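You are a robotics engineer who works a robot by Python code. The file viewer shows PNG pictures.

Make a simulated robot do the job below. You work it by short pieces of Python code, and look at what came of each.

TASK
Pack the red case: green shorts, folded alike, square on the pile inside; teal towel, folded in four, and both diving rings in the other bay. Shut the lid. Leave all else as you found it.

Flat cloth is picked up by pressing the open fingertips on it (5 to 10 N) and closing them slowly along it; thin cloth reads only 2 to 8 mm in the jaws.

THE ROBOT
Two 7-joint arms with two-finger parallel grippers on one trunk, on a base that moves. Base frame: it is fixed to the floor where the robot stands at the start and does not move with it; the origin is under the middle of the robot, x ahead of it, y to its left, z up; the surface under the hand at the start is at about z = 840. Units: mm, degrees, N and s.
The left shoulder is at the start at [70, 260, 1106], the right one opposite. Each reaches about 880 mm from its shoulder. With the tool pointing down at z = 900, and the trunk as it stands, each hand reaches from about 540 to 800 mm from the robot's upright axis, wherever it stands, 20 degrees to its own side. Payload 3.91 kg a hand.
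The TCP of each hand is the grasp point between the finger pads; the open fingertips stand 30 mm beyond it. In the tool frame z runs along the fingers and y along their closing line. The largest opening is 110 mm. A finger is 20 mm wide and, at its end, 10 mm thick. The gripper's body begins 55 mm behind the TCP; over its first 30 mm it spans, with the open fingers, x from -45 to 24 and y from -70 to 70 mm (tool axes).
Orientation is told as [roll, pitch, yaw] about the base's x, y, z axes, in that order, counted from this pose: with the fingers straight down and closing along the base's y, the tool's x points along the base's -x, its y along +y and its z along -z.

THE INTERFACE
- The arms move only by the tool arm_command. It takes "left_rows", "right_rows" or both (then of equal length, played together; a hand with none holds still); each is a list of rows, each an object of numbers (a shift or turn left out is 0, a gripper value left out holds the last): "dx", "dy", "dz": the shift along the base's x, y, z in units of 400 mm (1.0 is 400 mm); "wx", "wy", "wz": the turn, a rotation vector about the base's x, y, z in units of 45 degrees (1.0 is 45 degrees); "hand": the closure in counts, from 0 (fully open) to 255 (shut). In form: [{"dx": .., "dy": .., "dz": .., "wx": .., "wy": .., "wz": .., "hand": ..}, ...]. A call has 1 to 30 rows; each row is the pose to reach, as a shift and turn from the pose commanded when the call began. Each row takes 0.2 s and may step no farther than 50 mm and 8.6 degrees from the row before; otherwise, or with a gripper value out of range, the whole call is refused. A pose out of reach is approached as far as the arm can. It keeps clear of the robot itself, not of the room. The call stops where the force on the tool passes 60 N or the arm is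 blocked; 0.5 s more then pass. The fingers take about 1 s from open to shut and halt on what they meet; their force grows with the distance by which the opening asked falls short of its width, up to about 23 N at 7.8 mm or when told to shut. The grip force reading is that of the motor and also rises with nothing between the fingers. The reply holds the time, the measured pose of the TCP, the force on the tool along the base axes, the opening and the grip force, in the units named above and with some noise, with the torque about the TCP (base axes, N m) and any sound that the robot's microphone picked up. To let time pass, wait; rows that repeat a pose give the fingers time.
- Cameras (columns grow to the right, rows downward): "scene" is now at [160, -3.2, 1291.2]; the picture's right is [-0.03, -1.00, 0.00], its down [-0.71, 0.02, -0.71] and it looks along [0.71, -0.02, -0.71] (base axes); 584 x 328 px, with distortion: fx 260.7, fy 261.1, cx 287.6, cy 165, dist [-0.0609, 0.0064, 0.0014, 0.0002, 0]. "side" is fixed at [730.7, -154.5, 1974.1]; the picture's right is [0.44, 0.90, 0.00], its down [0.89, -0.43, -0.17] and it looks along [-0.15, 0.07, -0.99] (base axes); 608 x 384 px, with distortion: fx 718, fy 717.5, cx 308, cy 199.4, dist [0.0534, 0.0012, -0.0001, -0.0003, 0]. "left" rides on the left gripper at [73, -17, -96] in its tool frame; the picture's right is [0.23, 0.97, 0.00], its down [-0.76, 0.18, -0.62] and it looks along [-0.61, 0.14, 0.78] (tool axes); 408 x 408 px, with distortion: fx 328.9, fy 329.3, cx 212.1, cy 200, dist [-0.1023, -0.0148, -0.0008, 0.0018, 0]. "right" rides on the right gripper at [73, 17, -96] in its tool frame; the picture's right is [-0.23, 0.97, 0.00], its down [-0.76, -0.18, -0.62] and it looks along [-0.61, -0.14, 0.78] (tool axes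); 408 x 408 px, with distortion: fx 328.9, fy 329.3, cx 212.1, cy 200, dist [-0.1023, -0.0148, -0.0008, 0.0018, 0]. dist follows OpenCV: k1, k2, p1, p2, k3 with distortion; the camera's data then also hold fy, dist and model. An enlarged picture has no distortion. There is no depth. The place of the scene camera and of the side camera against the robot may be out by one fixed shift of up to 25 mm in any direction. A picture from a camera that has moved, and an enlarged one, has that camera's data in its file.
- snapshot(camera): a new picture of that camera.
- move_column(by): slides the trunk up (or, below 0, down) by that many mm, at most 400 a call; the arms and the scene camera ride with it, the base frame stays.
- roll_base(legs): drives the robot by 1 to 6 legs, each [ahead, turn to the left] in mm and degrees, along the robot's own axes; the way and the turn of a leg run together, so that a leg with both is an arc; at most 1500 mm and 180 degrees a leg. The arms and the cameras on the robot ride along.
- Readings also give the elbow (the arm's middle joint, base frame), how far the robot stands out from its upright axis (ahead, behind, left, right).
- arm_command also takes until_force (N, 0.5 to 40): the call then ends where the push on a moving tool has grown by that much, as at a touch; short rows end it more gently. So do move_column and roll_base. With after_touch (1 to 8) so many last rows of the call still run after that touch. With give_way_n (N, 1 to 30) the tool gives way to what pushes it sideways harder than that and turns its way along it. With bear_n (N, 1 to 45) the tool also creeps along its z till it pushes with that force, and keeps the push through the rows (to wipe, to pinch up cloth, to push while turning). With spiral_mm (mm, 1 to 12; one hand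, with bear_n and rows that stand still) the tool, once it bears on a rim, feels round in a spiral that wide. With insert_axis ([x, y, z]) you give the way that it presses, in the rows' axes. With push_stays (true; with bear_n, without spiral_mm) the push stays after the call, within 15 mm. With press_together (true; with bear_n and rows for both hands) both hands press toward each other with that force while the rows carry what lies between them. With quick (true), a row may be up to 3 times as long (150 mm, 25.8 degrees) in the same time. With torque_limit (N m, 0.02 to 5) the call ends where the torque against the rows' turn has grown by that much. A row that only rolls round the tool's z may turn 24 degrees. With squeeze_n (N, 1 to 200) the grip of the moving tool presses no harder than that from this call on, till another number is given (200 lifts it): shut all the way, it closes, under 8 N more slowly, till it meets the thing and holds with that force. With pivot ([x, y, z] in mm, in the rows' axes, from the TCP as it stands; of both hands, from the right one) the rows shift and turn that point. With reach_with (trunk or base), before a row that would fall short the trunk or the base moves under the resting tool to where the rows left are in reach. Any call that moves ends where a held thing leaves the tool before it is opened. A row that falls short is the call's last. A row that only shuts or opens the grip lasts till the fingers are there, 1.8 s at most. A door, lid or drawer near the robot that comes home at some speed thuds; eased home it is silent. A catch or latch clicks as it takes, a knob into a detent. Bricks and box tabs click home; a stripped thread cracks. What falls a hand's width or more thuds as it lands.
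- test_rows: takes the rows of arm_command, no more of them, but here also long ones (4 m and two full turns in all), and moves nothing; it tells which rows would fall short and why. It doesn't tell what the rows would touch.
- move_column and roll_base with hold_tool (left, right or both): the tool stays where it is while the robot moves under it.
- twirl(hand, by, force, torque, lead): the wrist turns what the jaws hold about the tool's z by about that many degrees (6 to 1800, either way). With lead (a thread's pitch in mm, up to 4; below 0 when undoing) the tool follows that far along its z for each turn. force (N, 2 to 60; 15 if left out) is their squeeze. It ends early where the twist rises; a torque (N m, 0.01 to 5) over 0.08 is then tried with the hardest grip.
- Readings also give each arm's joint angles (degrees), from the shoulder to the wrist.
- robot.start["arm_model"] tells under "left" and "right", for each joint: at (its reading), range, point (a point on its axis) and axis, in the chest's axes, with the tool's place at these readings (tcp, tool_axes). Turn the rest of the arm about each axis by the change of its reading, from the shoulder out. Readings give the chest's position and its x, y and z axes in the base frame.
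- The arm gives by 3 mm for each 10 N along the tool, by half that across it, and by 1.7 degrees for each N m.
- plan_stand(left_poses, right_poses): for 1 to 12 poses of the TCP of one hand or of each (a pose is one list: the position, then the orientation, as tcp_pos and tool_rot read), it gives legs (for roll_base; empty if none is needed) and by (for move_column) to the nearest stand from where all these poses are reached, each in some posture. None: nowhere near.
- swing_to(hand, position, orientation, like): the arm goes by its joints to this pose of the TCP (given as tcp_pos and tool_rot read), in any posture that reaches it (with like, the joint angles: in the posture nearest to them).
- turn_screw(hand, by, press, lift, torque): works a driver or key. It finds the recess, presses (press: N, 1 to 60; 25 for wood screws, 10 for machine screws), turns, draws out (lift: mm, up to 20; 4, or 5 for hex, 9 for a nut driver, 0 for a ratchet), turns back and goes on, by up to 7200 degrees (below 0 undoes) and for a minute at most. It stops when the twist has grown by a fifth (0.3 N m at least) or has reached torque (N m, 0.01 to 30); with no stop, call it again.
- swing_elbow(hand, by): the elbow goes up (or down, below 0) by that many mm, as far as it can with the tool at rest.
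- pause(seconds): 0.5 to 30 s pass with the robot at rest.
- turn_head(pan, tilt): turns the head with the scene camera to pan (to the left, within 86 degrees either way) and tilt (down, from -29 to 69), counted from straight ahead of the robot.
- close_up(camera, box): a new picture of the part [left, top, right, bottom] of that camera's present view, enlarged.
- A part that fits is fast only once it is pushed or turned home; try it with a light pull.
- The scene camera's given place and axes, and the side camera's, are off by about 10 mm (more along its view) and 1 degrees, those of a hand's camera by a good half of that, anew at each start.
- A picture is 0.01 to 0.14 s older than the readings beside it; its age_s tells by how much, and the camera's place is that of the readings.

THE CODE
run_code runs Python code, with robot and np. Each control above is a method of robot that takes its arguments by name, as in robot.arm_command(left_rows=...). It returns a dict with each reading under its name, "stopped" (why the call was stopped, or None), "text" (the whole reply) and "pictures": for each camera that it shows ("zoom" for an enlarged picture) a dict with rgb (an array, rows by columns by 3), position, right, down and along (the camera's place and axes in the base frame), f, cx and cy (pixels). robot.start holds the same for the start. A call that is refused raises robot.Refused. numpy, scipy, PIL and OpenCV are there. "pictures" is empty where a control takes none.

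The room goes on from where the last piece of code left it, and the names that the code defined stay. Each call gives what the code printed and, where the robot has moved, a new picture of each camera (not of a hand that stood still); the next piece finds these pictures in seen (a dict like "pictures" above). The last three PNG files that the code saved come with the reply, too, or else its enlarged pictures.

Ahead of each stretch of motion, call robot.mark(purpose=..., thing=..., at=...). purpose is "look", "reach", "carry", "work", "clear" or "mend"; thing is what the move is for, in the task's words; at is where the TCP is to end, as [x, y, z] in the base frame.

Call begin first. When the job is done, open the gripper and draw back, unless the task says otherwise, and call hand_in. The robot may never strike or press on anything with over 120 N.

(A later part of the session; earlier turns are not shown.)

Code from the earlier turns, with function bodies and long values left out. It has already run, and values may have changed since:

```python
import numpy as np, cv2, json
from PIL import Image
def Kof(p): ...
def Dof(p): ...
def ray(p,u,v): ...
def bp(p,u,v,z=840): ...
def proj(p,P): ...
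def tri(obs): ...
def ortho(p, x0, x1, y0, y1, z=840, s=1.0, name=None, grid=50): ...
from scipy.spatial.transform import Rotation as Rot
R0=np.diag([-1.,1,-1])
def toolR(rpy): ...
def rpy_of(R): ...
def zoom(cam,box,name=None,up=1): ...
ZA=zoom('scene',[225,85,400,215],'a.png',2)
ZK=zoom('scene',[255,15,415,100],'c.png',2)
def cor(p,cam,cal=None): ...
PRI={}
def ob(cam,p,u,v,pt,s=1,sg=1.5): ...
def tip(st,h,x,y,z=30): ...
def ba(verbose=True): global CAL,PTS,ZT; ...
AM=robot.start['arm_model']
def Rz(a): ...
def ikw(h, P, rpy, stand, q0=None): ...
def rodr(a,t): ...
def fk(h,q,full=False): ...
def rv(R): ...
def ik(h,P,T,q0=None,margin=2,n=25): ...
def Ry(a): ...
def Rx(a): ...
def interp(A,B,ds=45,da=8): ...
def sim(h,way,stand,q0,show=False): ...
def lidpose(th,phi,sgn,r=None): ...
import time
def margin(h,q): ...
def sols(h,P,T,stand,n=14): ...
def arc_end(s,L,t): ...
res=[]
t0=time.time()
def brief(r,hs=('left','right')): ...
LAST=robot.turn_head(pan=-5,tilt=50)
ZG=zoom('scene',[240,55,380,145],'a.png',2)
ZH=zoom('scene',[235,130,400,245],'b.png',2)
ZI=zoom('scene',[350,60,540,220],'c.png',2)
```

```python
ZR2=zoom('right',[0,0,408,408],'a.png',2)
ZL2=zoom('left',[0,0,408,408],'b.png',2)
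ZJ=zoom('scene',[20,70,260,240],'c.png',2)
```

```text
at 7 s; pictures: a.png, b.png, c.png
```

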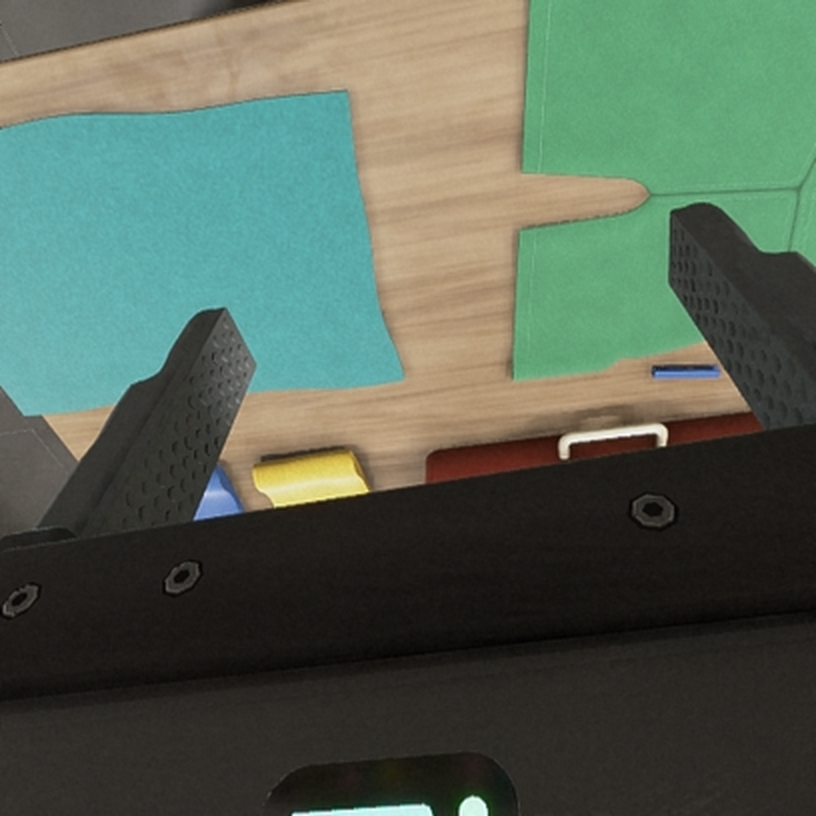

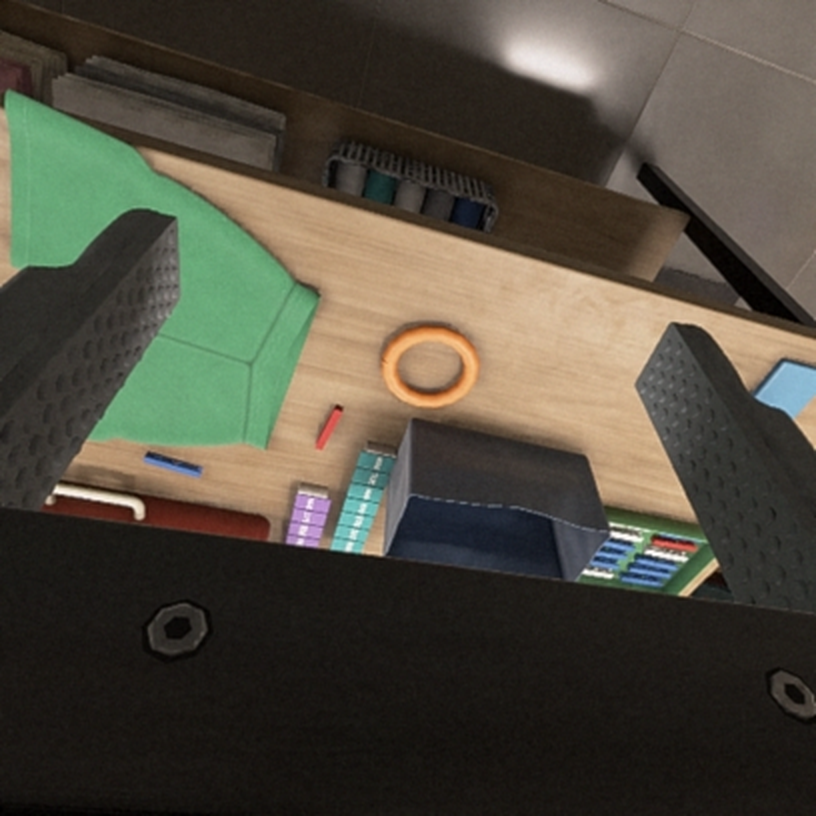

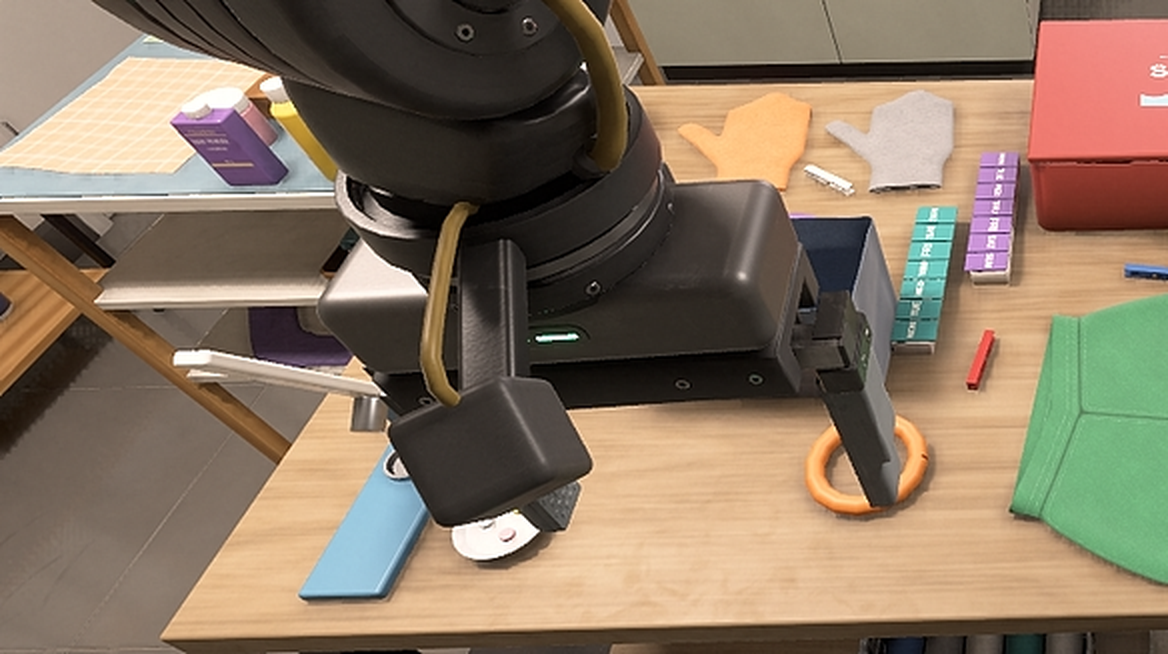

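```python
for n,(u,v) in dict(hNo=(717,602),hNi=(706,332),hFi=(702,264),hFo=(696,62),cr=(514,285),sm=(302,268),wN=(191,421),wF=(259,116),rn=(56,337),tw=(965,457),twFL=(870,82)).items(): ob('scene',ZH,u,v,n,2)
ob('scene',ZA,857,76,'hFo',2)
for n,(u,v) in dict(tw=(347,91),hNi=(523,172),hFi=(519,229),hFo=(513,379),cr=(650,194),sm=(801,187),twFL=(403,379)).items(): ob('right',ZR2,u,v,n,2)
for n,(u,v) in dict(hNo=(6,91),wN=(319,294),wF=(266,448),sm=(251,364),rn=(386,361)).items(): ob('left',ZL2,u,v,n,2)
PRI.update(hFo=(6,3),twFL=(3,1.5))
for n,A_,B_ in [('waveL',(339,236),(401,274)),('waveR',(766,239),(748,268)),('lBL',(112,108),(200,108)),('lBR',(933,114),(899,97)),('lFL',(59,312),(177,374)),('lFR',(1085,324),(996,362)),('tabL',(490,334),(525,391)),('tabR',(654,336),(655,388))]:
    ob('scene',ZK,*A_,n,2);ob('scene',ZG,*B_,n,2)
ba()
```

```text
scene [ 3.55  0.27 10.32  0.09  0.07 -0.16]
side [ 0.35 -0.6   3.4   0.8   0.26  0.66]
left [-1.380e+00 -8.600e-01  1.307e+01 -1.000e-02 -4.400e-01 -1.600e-01]
right [-1.5   4.91  0.62  0.36  0.56 -0.  ]
shift [  4.97 -10.4  -10.17]
table 839.8
{'cr': [696.7, -132.6, 843.6], 'hFi': [701.9, -251.5, 844.7], 'hFo': [874.2, -284.6, 847.7], 'hNi': [650.3, -242.4, 844.5], 'hNo': [478.3, -209.8, 848.5], 'lBL': [1266.5, 19.3, 948.3], 'lBR': [1238.0, -424.7, 948.5], 'lFL': [996.9, 37.0, 946.1], 'lFR': [964.8, -409.1, 947.1], 'rn': [674.6, 145.1, 854.5], 'screw': [215.6, 0.4, 250.7], 'sm': [721.7, -3.0, 844.7], 'tabL': [962.9, -149.7, 947.5], 'tabR': [959.7, -220.0, 946.9], 'tile': [288.0, 51.1, 0.1], 'tw': [553.7, -370.6, 842.7], 'twFL': [848.1, -402.9, 842.8], 'wF': [852.0, 21.4, 846.1], 'wN': [611.9, 65.3, 849.5], 'waveL': [1073.8, -92.1, 949.0], 'waveR': [1059.3, -291.1, 950.2]}
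big res [('left', 'tip', [0.5, 2.2])]
at 7 s; pictures: none, as the robot has not moved
```

```python
robot.mark(purpose='reach',thing='lid of the red case',at=[920,-182,960])
LAST=robot.roll_base(legs=[[435,5]]);brief(LAST)
```

```text
t=10.1 stopped=None base=[427.5, 23.7, 5.4] chestz=1415.8
 left p=[781.9, 177.1, 1300.1] r=[0.0, 0.0, 5.5] F=[0.1, 0.1, -0.3] M=[-0.01, 0.0, -0.01] open=109.9 gf=0.1 q=[122, 20, -94, 133, -74, 26, -154]
 right p=[998.4, -217.7, 1262.3] r=[0.0, 0.2, 5.6] F=[0.1, 0.1, 0.0] M=[-0.01, 0.0, 0.0] open=109.9 gf=0.0 q=[122, 33, -123, 98, -72, 24, 151]
at 10 s; pictures: scene, right, left, side
```

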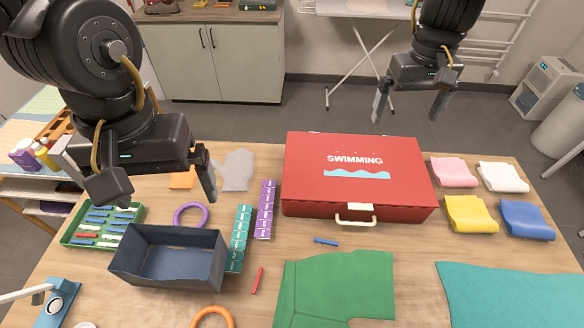

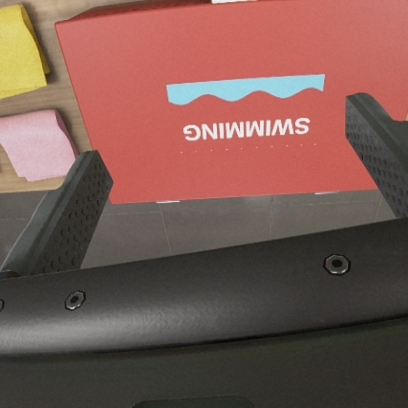

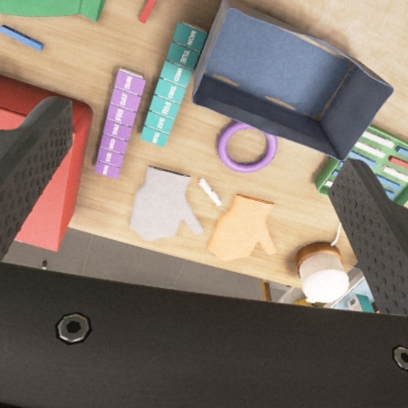

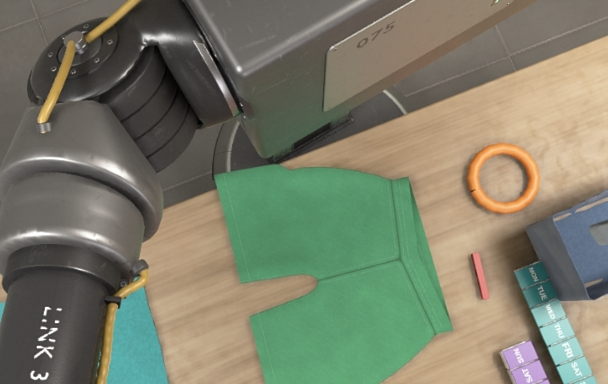

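```python
ZM=zoom('scene',[270,120,450,240],'a.png',2)
ZN=zoom('right',[0,0,408,408],'b.png',2)
m=cor(ZM,'scene');n_=cor(ZN,'right')
for nme in ['lBL','lBR','lFL','lFR','tabL','tabR','waveL','waveR']:
    print(nme,(2*proj(m,PTS[nme])[0]).round(),(2*proj(n_,PTS[nme])[0]).round())
def pose(h,r=None):
    r=LAST if r is None else r
    return np.array(r[h+'_tcp_pos'],float),toolR(r[h+'_tool_rot'])
def stand(r=None):
    r=LAST if r is None else r
    c=r['chest position'];ax=np.array(r['chest axes'])
    return (c[0],c[1],np.degrees(np.arctan2(ax[0][1],ax[0][0])),c[2])
def mkrows(P0,T0,seq,pivot=None):
    rows=[]
    for s in seq:
        d=(np.array(s[0])-P0)/400;w=np.degrees(Rot.from_matrix(s[1]@T0.T).as_rotvec())/45
        row=dict(dx=float(d[0]),dy=float(d[1]),dz=float(d[2]),wx=float(w[0]),wy=float(w[1]),wz=float(w[2]))
        if len(s)>2 and s[2] is not None: row['hand']=float(np.clip(round((110-s[2])/110*255),0,255))
        rows.append(row)
    return rows
def path(start,way,ds=42,da=7.8):
    # way: (P,T[,opening]); evenly stepped
    out=[];cur=start
    for W in way:
        W=(np.array(W[0],float),)+tuple(W[1:])
        for P,T in interp(cur,W,ds,da): out.append((P,T,W[2] if len(W)>2 else None))
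        cur=W
    return out
def test(h,way):
    P0,T0=pose(h);return robot.test_rows(**{h+'_rows':mkrows(P0,T0,way)})['text']
CY=-3.9;HG=np.array([1253,-204,943.])
for sgn in (1,-1):
    P,T=lidpose(0,38,sgn,335)
    print(sgn,test('right',[(P+[0,0,100],T),(P,T)]+[lidpose(th,38+12*th/105,sgn,295) for th in (0,25,50,75,90,100,110)]))
```

```text
lBL [188.  67.] [742. 374.]
lBR [879. 100.] [251. 401.]
lFL [151. 416.] [861.   8.]
lFR [1013.  473.] [132.  65.]
tabL [510. 472.] [545.  -7.]
tabR [648. 479.] [426.   6.]
waveL [382. 300.] [631. 171.]
waveR [740. 321.] [347. 190.]
1 right hand would fall short: row 1, 2, 3, 9 (row 1: joint 3, 5 at its end (1 is at the shoulder); short by 35.0 mm and 13.0 degrees; no clear posture reaches the last pose from here; it does with the base 100.0 mm ahead and 0.0 to the left; with reach_with the robot looks for a place from which the rows are in reach)
-1 right hand would fall short: row 1, 2, 3, 4, 5, 6, 7, 8, 9 (row 1: joint 5, 7 at its end (1 is at the shoulder); short by 190.0 mm and 88.0 degrees; no clear posture reaches the last pose from here; it does with the base 100.0 mm ahead and 0.0 to the left; with reach_with the robot looks for a place from which the rows are in reach)
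at 10 s; pictures: scene, side, a.png, b.png
```

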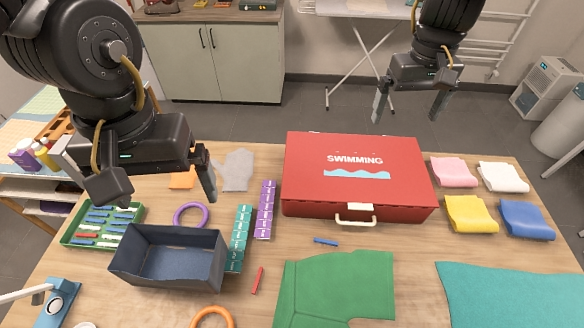

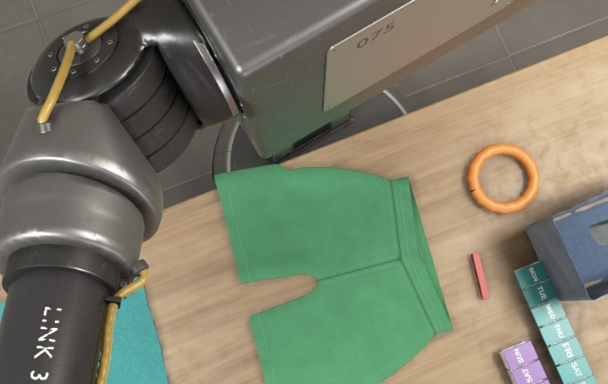

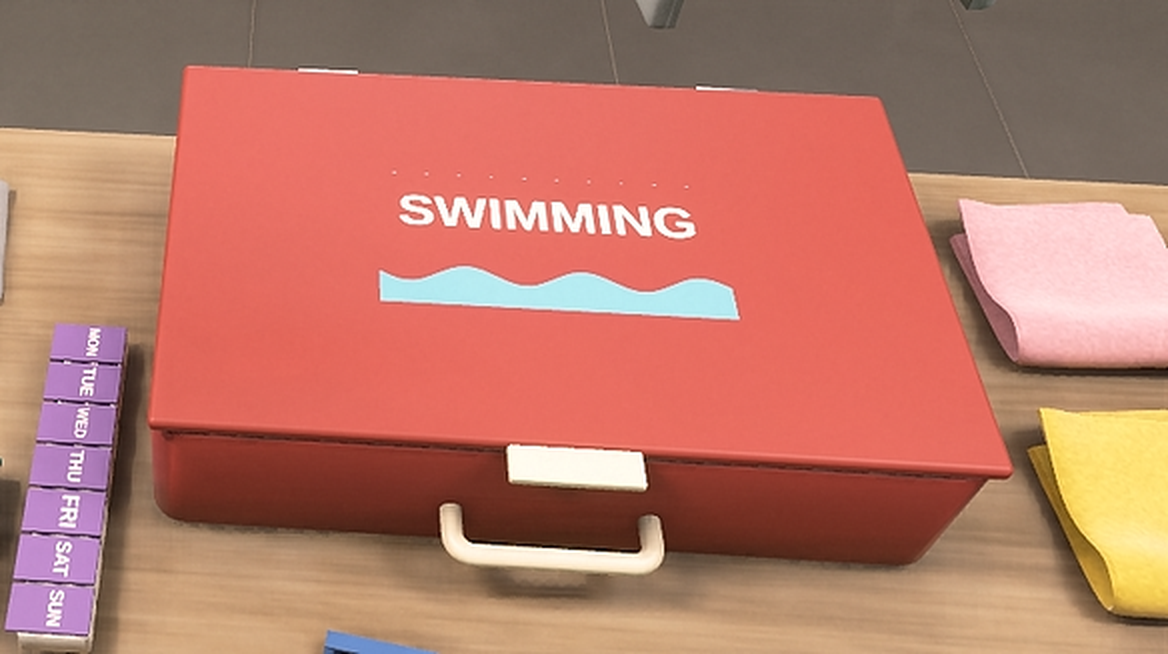

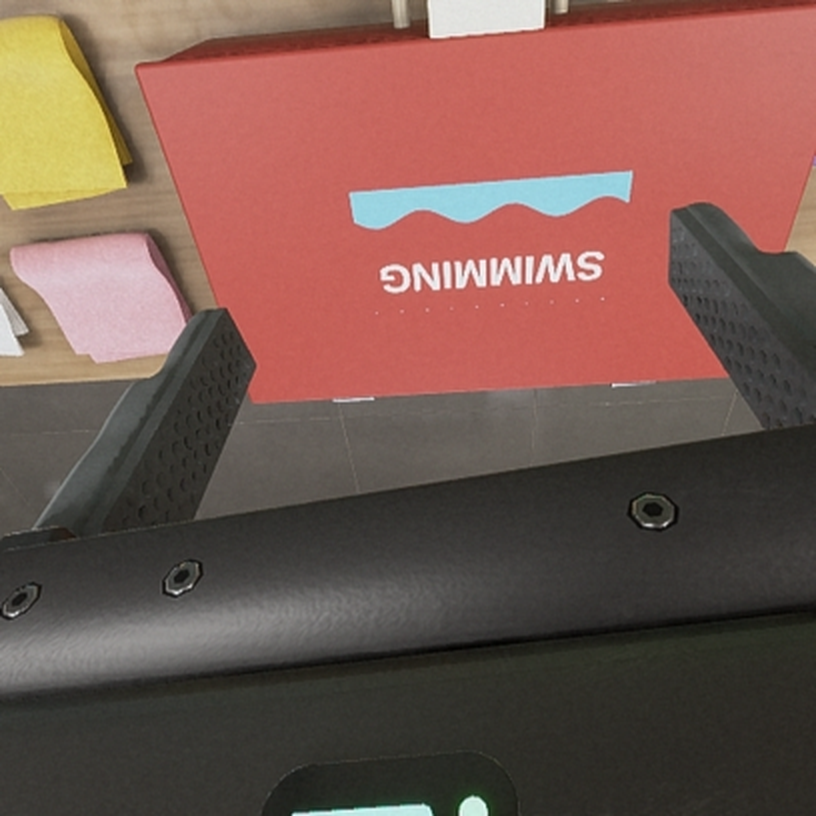

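```python
for n,(u,v) in dict(lBL=(186,67),lBR=(880,99),lFL=(150,418),lFR=(1012,470),tabL=(508,479),tabR=(647,486),waveL=(380,301),waveR=(739,320)).items(): ob('scene',ZM,u,v,n,2,2)
for n,(u,v) in dict(lBR=(252,402),lFR=(136,66),waveL=(633,171),waveR=(349,193)).items(): ob('right',ZN,u,v,n,2,2)
ba()
print(bp(cor(ZM,'scene'),507/2,446/2,948),bp(cor(ZM,'scene'),644/2,452/2,948))
S=stand();print(S)
for phi in (30,38,45):
    P,T=lidpose(0,phi,1,335)
    s=sols('right',P,T,S,30)
    print(phi,[(round(m),q.round().astype(int).tolist()) for m,q in s[:8]])
    Tm=Rz(CY)@Ry(-10)@Rz(70)@R0
    for via in ([ (np.array([930,-200,1060.]),Tm)],[ (np.array([900,-200,1020.]),Rz(CY)@Rz(90)@R0)],[]):
        print('  ',test('right',via+[(P,T)]+[lidpose(th,phi+(50-phi)*th/105,1,295) for th in (0,25,50,75,90,100,105)])[:200])
```

```text
scene [ 3.86 -0.23  9.77  0.14  0.11 -0.1 ]
side [ 0.01 -0.75  3.13  0.78  0.25  0.72]
left [-1.42 -0.77 13.08 -0.05 -0.46 -0.15]
right [-1.53  5.03  0.51  0.32  0.55  0.06]
shift [  5.17 -10.36 -10.64]
table 839.8
{'cr': [696.4, -132.4, 843.6], 'hFi': [701.7, -251.3, 844.6], 'hFo': [873.9, -284.1, 847.6], 'hNi': [650.1, -242.2, 844.5], 'hNo': [478.2, -209.8, 848.7], 'lBL': [1266.7, 20.4, 947.5], 'lBR': [1239.7, -424.6, 947.5], 'lFL': [995.4, 37.5, 946.2], 'lFR': [966.0, -408.9, 946.4], 'rn': [674.0, 145.2, 854.5], 'screw': [215.1, 0.4, 251.2], 'sm': [721.2, -2.7, 844.6], 'tabL': [958.7, -148.3, 949.1], 'tabR': [955.4, -218.4, 948.7], 'tile': [287.3, 51.2, 0.1], 'tw': [553.7, -370.6, 842.7], 'twFL': [847.9, -402.5, 842.7], 'wF': [851.5, 21.8, 846.0], 'wN': [611.4, 65.4, 849.5], 'waveL': [1073.3, -91.3, 948.7], 'waveR': [1061.2, -290.9, 948.9]}
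big res [('left', 'tip', [0.5, 2.2])]
[ 978.3050719 -149.9395523  948.       ] [ 975.23208334 -220.8675989   948.        ]
(428.5, 20.9, np.float64(5.577761027602249), 1415.8)
30 [(35, [-7, 19, -39, 109, 47, -39, -83]), (35, [-10, 14, -30, 109, 40, -37, -87]), (28, [-14, 5, -18, 110, 30, -35, -93]), (26, [-14, 3, -16, 110, 28, -34, -94]), (26, [1, 27, -54, 108, 58, -43, -77]), (26, [1, 27, -54, 108, 58, -43, -77]), (26, [-14, 3, -15, 110, 27, -34, -94]), (25, [-14, 2, -15, 110, 27, -34, -94])]
   right hand would fall short: row 2 (row 2: joint 3, 5 at its end (1 is at the shoulder); short by 27.0 mm and 13.0 degrees; another posture of the arm reaches the last pose; with reach_with the robot 
   every row is in reach
   right hand would fall short: row 1, 2, 3, 8 (row 1: joint 3, 5 at its end (1 is at the shoulder); short by 83.0 mm and 24.0 degrees; another posture of the arm reaches the last pose; with reach_with t
38 [(31, [1, 26, -49, 111, 53, -53, -78]), (28, [-11, 5, -19, 112, 32, -47, -95]), (26, [6, 29, -58, 110, 58, -55, -74]), (26, [6, 29, -58, 110, 58, -55, -74]), (26, [6, 30, -58, 110, 58, -55, -74]), (25, [-12, 2, -16, 112, 30, -46, -97]), (25, [-12, 2, -15, 112, 30, -46, -98]), (25, [-12, 2, -15, 112, 30, -46, -98])]
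   every row is in reach
   every row is in reach
   every row is in reach
45 [(32, [11, 33, -62, 112, 52, -66, -65]), (32, [40, 42, -103, 112, 48, -74, -29]), (32, [1, 25, -45, 112, 48, -63, -78]), (32, [42, 42, -106, 112, 46, -74, -25]), (31, [46, 42, -110, 113, 44, -75, -19]), (31, [-7, 10, -25, 113, 39, -59, -94]), (31, [18, 37, -73, 112, 53, -68, -57]), (25, [-9, 2, -16, 113, 34, -57, -101])]
   right hand would fall short: row 9 (row 9: joint 3 at its end (1 is at the shoulder); short by 8.0 mm and 0.0 degrees; another posture of the arm reaches the last pose; with reach_with the robot looks
   right hand would fall short: row 9 (row 9: joint 3 at its end (1 is at the shoulder); short by 7.0 mm and 0.0 degrees; another posture of the arm reaches the last pose; with reach_with the robot looks
   right hand would fall short: row 8 (row 8: joint 3 at its end (1 is at the shoulder); short by 7.0 mm and 0.0 degrees; another posture of the arm reaches the last pose; with reach_with the robot looks
at 10 s; pictures: scene, side
```

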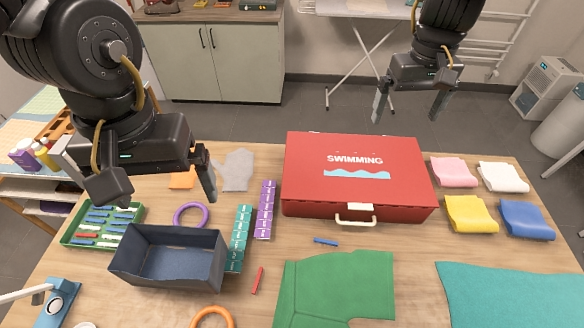

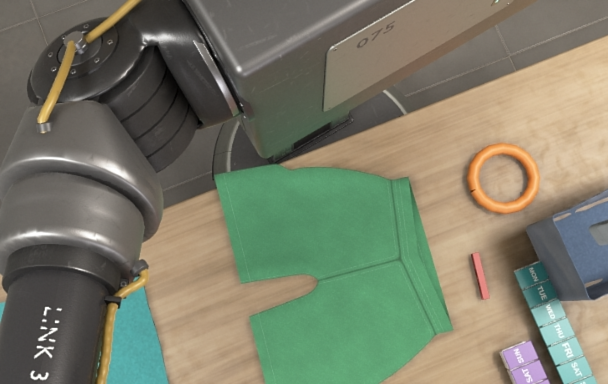

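```python
CMD={}
def sync():
    for h in('left','right'): CMD[h]=pose(h)
sync()
def go(left=None,right=None,show=True,**kw):
    global LAST
    seqs={h:list(s) for h,s in(('left',left),('right',right)) if s}
    n=max(len(s) for s in seqs.values())
    for s in seqs.values(): s+= [s[-1]]*(n-len(s))
    nc=int(np.ceil(n/30));cuts=np.linspace(0,n,nc+1).round().astype(int)
    for a,b in zip(cuts[:-1],cuts[1:]):
        LAST=robot.arm_command(**{h+'_rows':mkrows(*CMD[h],s[a:b]) for h,s in seqs.items()},**kw)
        bad=LAST['stopped'] is not None
        for h,s in seqs.items():
            P,T=pose(h);W=s[b-1]
            off=np.linalg.norm(P-W[0]);ang=np.degrees(np.linalg.norm(rv(T@W[1].T)))
            if bad or off>6 or ang>3 or 'bear_n' in kw or 'give_way_n' in kw: 
                CMD[h]=(P,T)
                if not bad and 'bear_n' not in kw: print('  !',h,'off',round(off,1),round(ang,1))
            else: CMD[h]=(np.array(W[0],float),W[1])
        if bad: break
    if show: brief(LAST,tuple(seqs))
    return LAST
def tst(left=None,right=None):
    seqs={h:list(s) for h,s in(('left',left),('right',right)) if s}
    n=max(len(s) for s in seqs.values())
    for s in seqs.values(): s+= [s[-1]]*(n-len(s))
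    idx=np.unique(np.linspace(0,n-1,min(n,30)).round().astype(int))
    return robot.test_rows(**{h+'_rows':mkrows(*CMD[h],[s[i] for i in idx]) for h,s in seqs.items()})['text']
HG=np.array([1253.,-203,943]);CY=-3.75;RT=296.7
def hook(th,phi,s,w,gap=0,back=0):
    a,b=np.radians(th),np.radians(phi)
    d=np.array([-np.cos(a),np.sin(a)]);mm=np.array([np.sin(a),np.cos(a)])
    t=np.array([np.cos(b),-np.sin(b)]);n=np.array([np.sin(b),np.cos(b)])
    if th<=phi: p=RT*d-1.5*mm-(30-s)*t+(w/2)*n
    else: p=(RT-s)*d-1.5*mm-30*t+(w/2)*n
    p=p-gap*n-back*t
    return (HG+Rz(CY)@np.array([p[0],0,p[1]]),Rz(CY)@Ry(-(90-phi))@Rz(90)@R0,w)
def arcpose(th): return hook(th,38+11*th/105,20+22*min(1,th/65),44)
Tm=Rz(CY)@Ry(-18)@Rz(75)@R0
seq=path(CMD['right'],[([915,-195,1065],Tm,44),hook(0,38,20,44,7,55)])+path(hook(0,38,20,44,7,55),[hook(0,38,20,44,7,0)],ds=14)
print(len(seq),tst(right=seq+[arcpose(t) for t in (0,20,40,60,80,90,100,105)]))
print(seq[-1][0])
```

```text
18 right hand would fall short: row 14, 15 (row 14: joint 3, 5 at its end (1 is at the shoulder); short by 14.0 mm and 7.0 degrees; another posture of the arm reaches the last pose; with reach_with the robot looks for a place from which the rows are in reach)
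[ 958.28717131 -183.68350067  959.47677606]
at 10 s; pictures: scene, side
```

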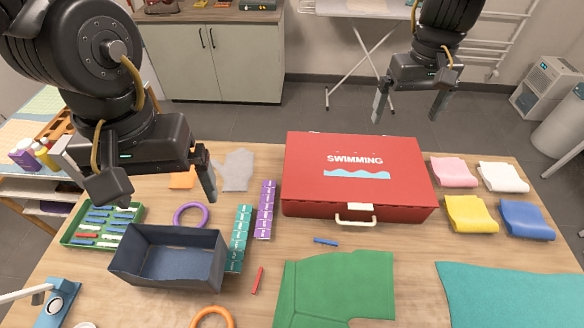

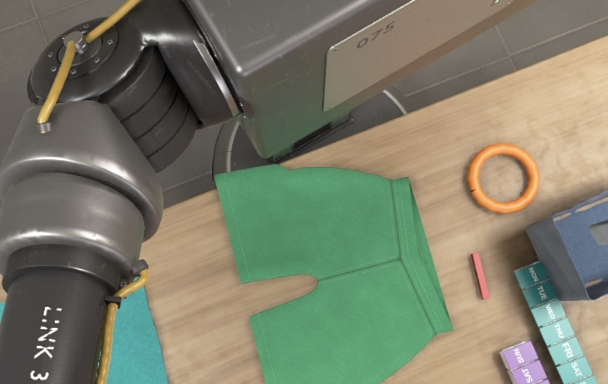

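```python
ok=None
for ph_pre,bk,via in [(44,40,[915,-195,1040]),(48,40,[910,-195,1020]),(52,40,[905,-195,1010])]:
    pre=hook(0,ph_pre,20,44,9,bk)
    seq=path(CMD['right'],[(via,Tm,44),pre])+path(pre,[hook(0,39,20,44,7,0)],ds=12)
    t=tst(right=seq+[arcpose(t) for t in (0,20,40,60,80,90,100,105)]);print(ph_pre,t[:150])
    if t.startswith('every'): ok=seq;break
if ok:
    robot.mark(purpose='reach',thing='tab of the lid',at=ok[-1][0].round().tolist())
    go(right=ok)
    Z=zoom('scene',[300,150,420,230],'a.png',2)
```

```text
44 every row is in reach
t=14.3 stopped=None base=[427.4, 23.7, 5.4] chestz=1414.9
 right p=[956.7, -184.1, 960.2] r=[-51.0, -0.3, 86.2] F=[0.8, 1.2, 0.7] M=[-0.1, 0.15, -0.13] open=43.8 gf=0.1 q=[82, 19, -146, 110, -36, -75, 92]
 right joints allow a turn about the tool's z of: [280.0, -270.0]
at 14 s; pictures: scene, right, side, a.png
```

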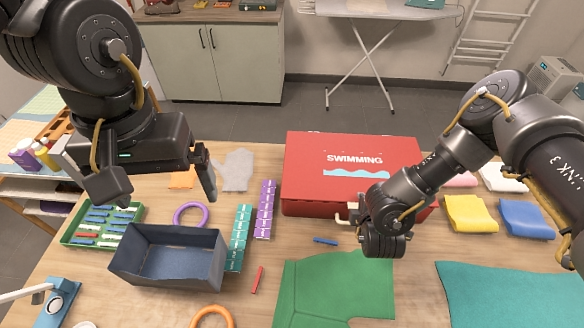

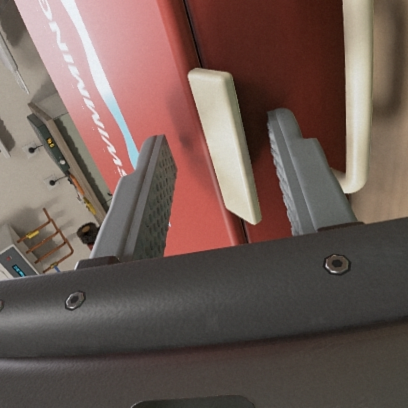

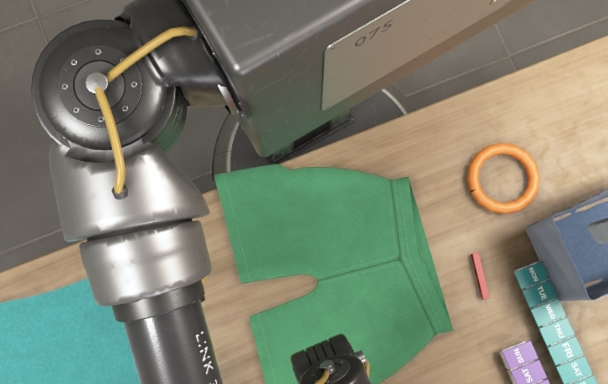

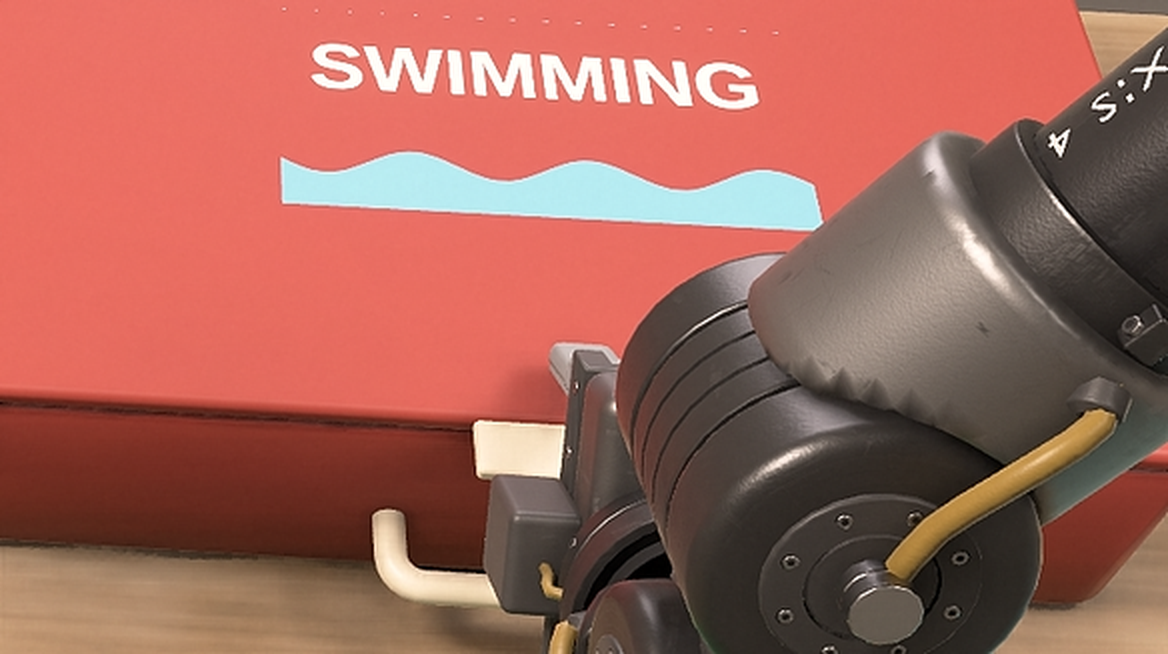

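```python
p=cor(seen['right'],'right')
print(proj(p,[PTS['tabL'],PTS['tabR'],[978,-150,948],[975,-221,948]]).round(), LAST['right_elbow'])
robot.mark(purpose='work',thing='lid of the red case',at=arcpose(100)[0].round().tolist())
seq=[arcpose(t) for t in (0,1.5,3.5,6,9,13,18,24,31,38,45,52,59,66,73,79)]
print(tst(right=seq))
go(right=seq[:7],until_force=14)
```

```text
[[256. 231.]
 [220.  78.]
 [230. 212.]
 [187.  68.]] [886.0, -306.0, 1339.0]
every row is in reach
t=18.9 stopped=None base=[427.4, 23.7, 5.4] chestz=1415.5
 right p=[980.2, -185.9, 1053.3] r=[-50.4, 0.0, 86.4] F=[-0.5, 0.9, -0.2] M=[-0.07, 0.11, -0.08] open=44.1 gf=0.5 q=[79, 34, -113, 119, -71, -72, 94]
 right joints allow a turn about the tool's z of: [300.0, -290.0]
at 19 s; pictures: scene, right, side
```

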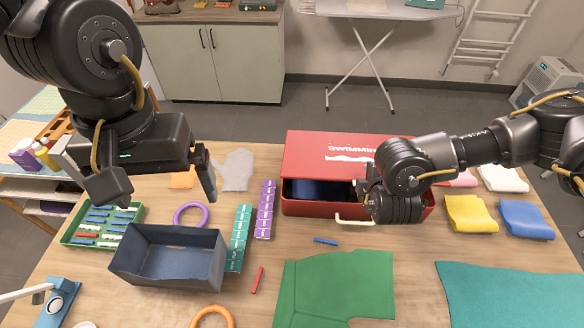

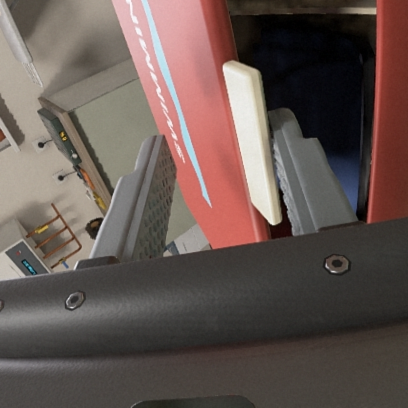

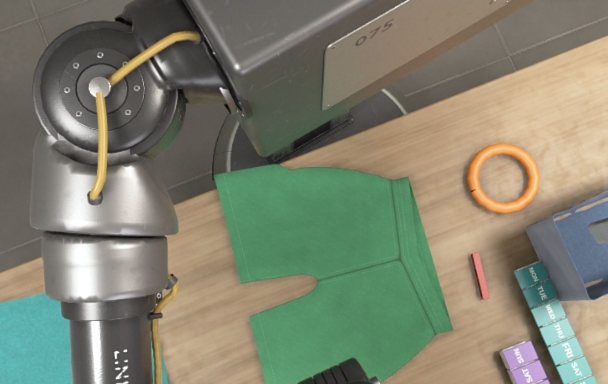

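```python
seq=[arcpose(t) for t in (23,29,36,43,50,57,64,71,77,82,86)]
print(tst(right=seq+[arcpose(t) for t in (92,98,104,108)]))
go(right=seq)
```

```text
every row is in reach
t=21.4 stopped=None base=[427.4, 23.7, 5.4] chestz=1416.1
 right p=[1228.8, -201.4, 1234.6] r=[-42.6, 0.1, 86.2] F=[0.4, 0.5, 0.3] M=[-0.1, 0.1, -0.08] open=43.8 gf=0.2 q=[98, 29, -102, 69, -56, -23, 46]
 right joints allow a turn about the tool's z of: [350.0, -240.0]
at 21 s; pictures: scene, right, side
```

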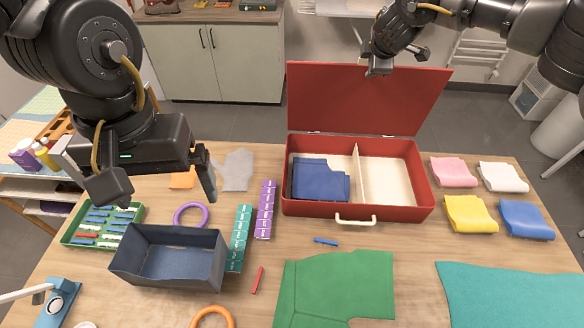

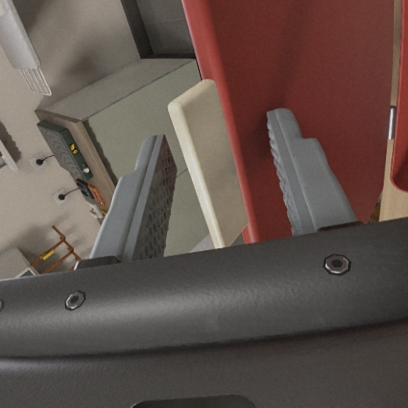

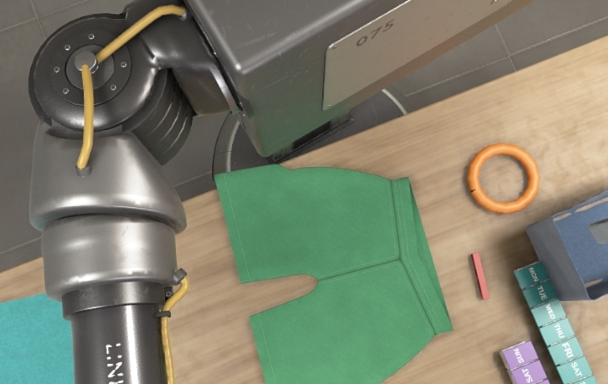

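```python
seq=[arcpose(t) for t in np.arange(88,108.1,2)]
go(right=seq,until_force=4)
Z=zoom('right',[100,40,340,280],'b.png',2)
ZP=zoom('scene',[275,125,445,230],'a.png',2)
```

```text
t=28.1 stopped=stopped in row 10 (right hand): the force on the tool changed by as much as was asked; the commanded pose now lies on the row's line, as far along as the tool got base=[427.4, 23.7, 5.4] chestz=1416.2
 right p=[1309.4, -206.8, 1228.4] r=[-41.0, -0.3, 86.2] F=[0.4, 0.9, 0.6] M=[-0.09, 0.14, -0.09] open=43.8 gf=0.1 q=[72, 11, -19, 36, -29, -62, -46]
 right joints allow a turn about the tool's z of: [360.0, -230.0] | stopped in row 10 (right hand): the force on the tool changed by as much as was asked; the commanded pose now lies on the row's line, as far along as the tool got
at 28 s; pictures: scene, right, side, b.png, a.png
```

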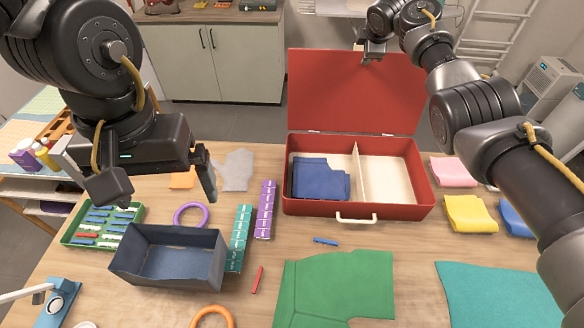

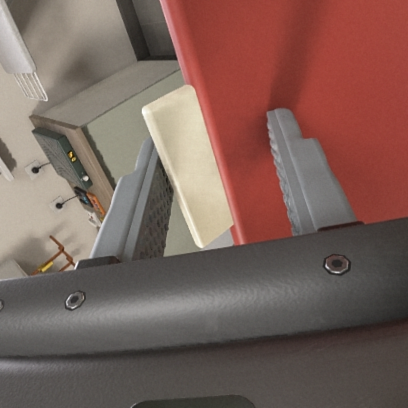

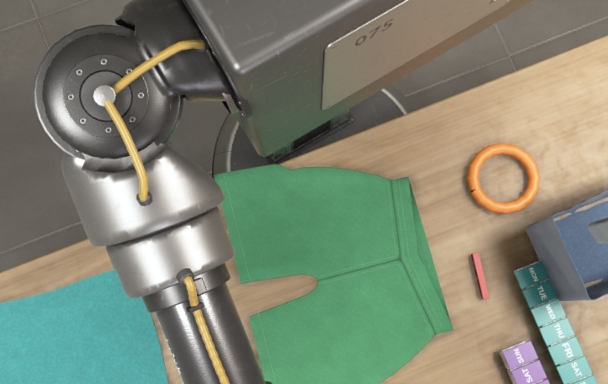

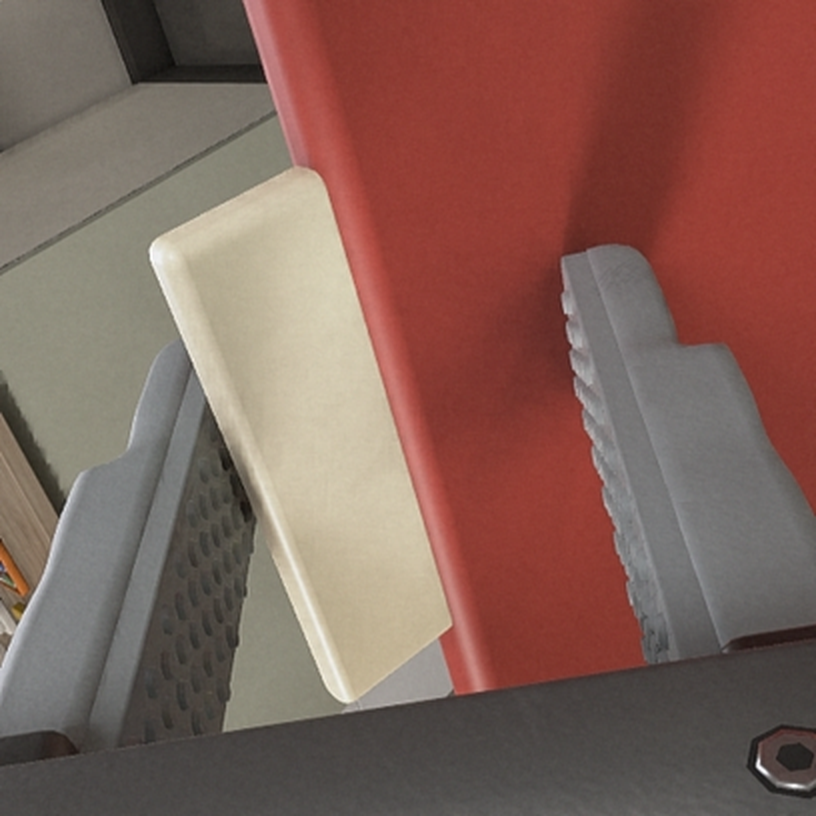

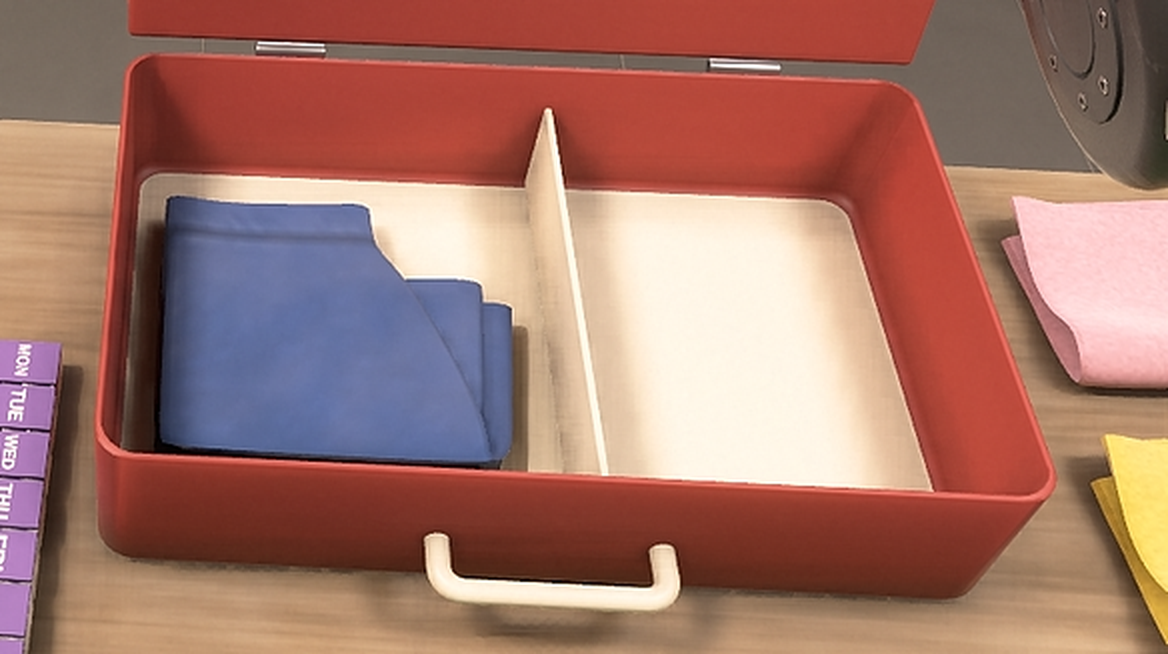

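```python
ZQ=zoom('scene',[280,148,365,208])
im=ZQ['rgb'].astype(float)/255
Image.fromarray((np.clip(im**0.6,0,1)*255).astype(np.uint8)).resize((1400,784),Image.LANCZOS).save('a.png')
ortho(cor(ZP,'scene'),930,1300,-450,70,z=875,s=2.2,name='b.png')
for nme,uv in [('hL',(437,536)),('hR',(664,547))]: print(nme,bp(cor(ZP,'scene'),uv[0]/2,uv[1]/2,890))
for nme,uv in [('hL',(452,506)),('hR',(651,517))]: print(nme,bp(cor(ZM,'scene'),uv[0]/2,uv[1]/2,890))
```

```text
hL [ 980.90488758 -131.86434942  890.        ]
hR [ 975.71461283 -241.11815606  890.        ]
hL [ 975.12492984 -129.20729978  890.        ]
hR [ 969.18237637 -238.02816373  890.        ]
at 28 s; pictures: a.png, b.png
```

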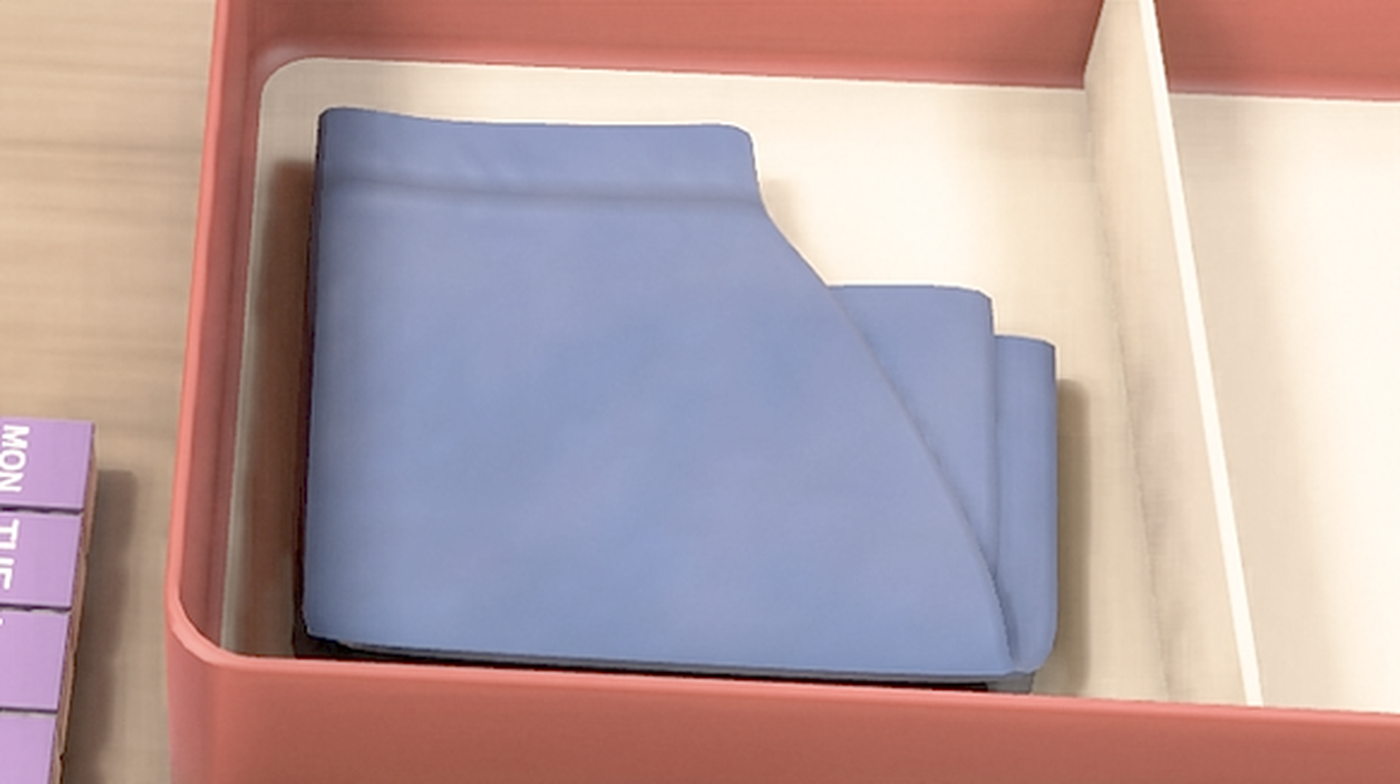

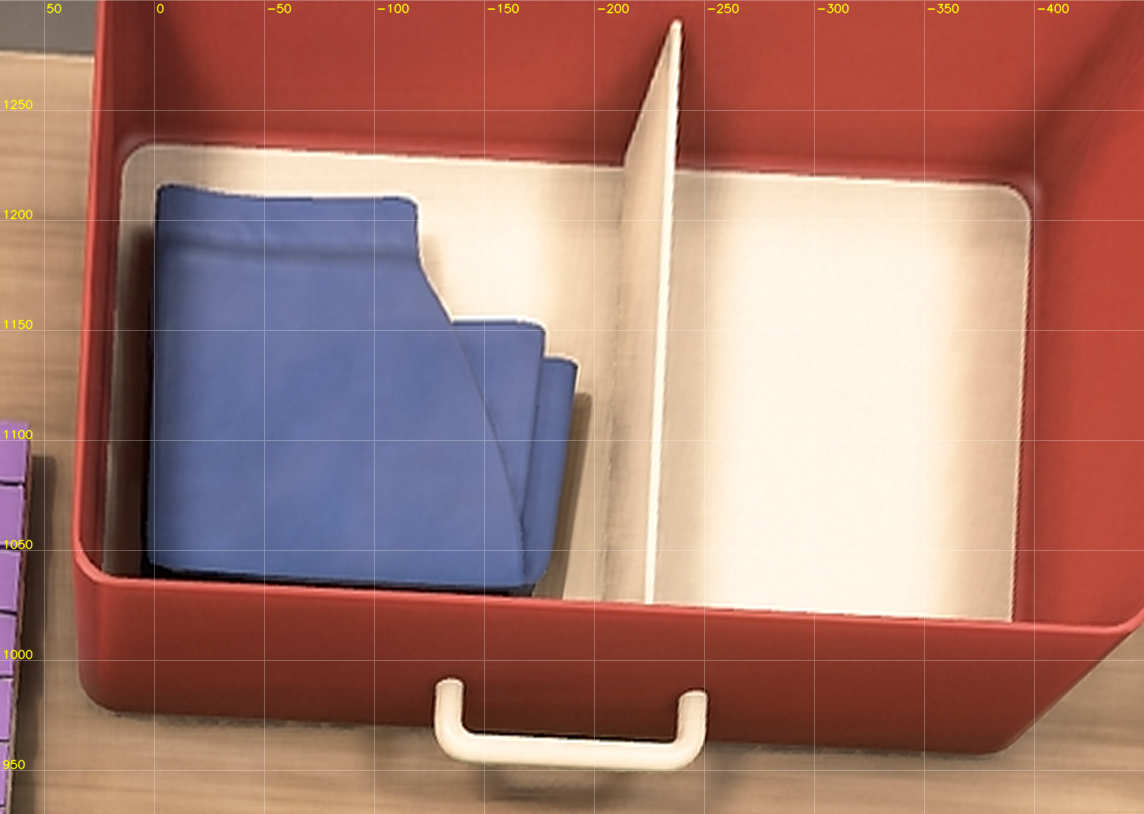

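```python
zp=cor(ZP,'scene');zm=cor(ZM,'scene')
print('bottom before',[bp(zm,u/2,v/2,841).round(1) for u,v in [(175,519),(905,564)]])
print('bottom now',[bp(zp,u/2,v/2,841).round(1) for u,v in [(130,557),(955,597)]])
for z in (936,940):
    print('rim',z,[bp(zp,u/2,v/2,z).round(1).tolist() for u,v in [(125,452),(1025,496),(160,57),(890,84),(98,425),(1052,470),(128,85),(916,103)]])
print('hinge',[bp(zp,u/2,v/2,943).round(1).tolist() for u,v in [(291,47),(745,66)]])
print('floor',[bp(zp,u/2,v/2,846).round(1).tolist() for u,v in [(160,174),(826,199),(123,445),(932,488),(525,187),(530,468)]])
print('divider',[(z,[bp(zp,u/2,v/2,z).round(1).tolist() for u,v in [(548,110),(604,473)]]) for z in (915,925)])
zi=cor(ZI,'scene');print('towel',[bp(zi,u/2,v/2,843).round(1).tolist() for u,v in [(323,607),(258,353),(717,360),(889,621)]])
print('table right edge',[bp(zi,u/2,v/2,840).round(1).tolist() for u,v in [(610,232),(690,350),(900,650)]])
print(tst(right=[(CMD['right'][0]+CMD['right'][1]@np.array([0,0,-60]),CMD['right'][1])]))
```

```text
bottom before [array([992.6,  25.1, 841. ]), array([ 967., -396.,  841.])]
bottom now [array([995.3,  18. , 841. ]), array([ 975.8, -400.9,  841. ])]
rim 936 [[998.5, 20.1, 936.0], [977.7, -396.3, 936.0], [1269.4, 2.9, 936.0], [1249.7, -414.6, 936.0], [1013.7, 33.2, 936.0], [991.9, -413.9, 936.0], [1246.1, 21.3, 936.0], [1234.4, -424.7, 936.0]]
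rim 940 [[996.0, 20.1, 940.0], [975.3, -393.8, 940.0], [1265.2, 2.9, 940.0], [1245.6, -411.9, 940.0], [1011.0, 33.1, 940.0], [989.4, -411.2, 940.0], [1241.9, 21.2, 940.0], [1230.4, -422.0, 940.0]]
hinge [[1270.8, -72.9, 943.0], [1256.6, -331.5, 943.0]]
floor [[1259.7, 1.9, 846.0], [1241.7, -405.9, 846.0], [1060.5, 22.4, 846.0], [1036.9, -406.5, 846.0], [1250.4, -223.2, 846.0], [1047.6, -195.6, 846.0]]
divider [(915, [[1248.4, -223.3, 915.0], [1001.8, -211.2, 915.0]]), (925, [[1238.5, -219.8, 925.0], [995.5, -207.8, 925.0]])]
towel [[554.9, -371.5, 843.0], [847.4, -402.3, 843.0], [795.9, -861.0, 843.0], [500.7, -829.2, 843.0]]
table right edge [[1002.8, -860.4, 840.0], [814.4, -845.2, 840.0], [476.5, -823.2, 840.0]]
every row is in reach
at 28 s; pictures: scene, side
```

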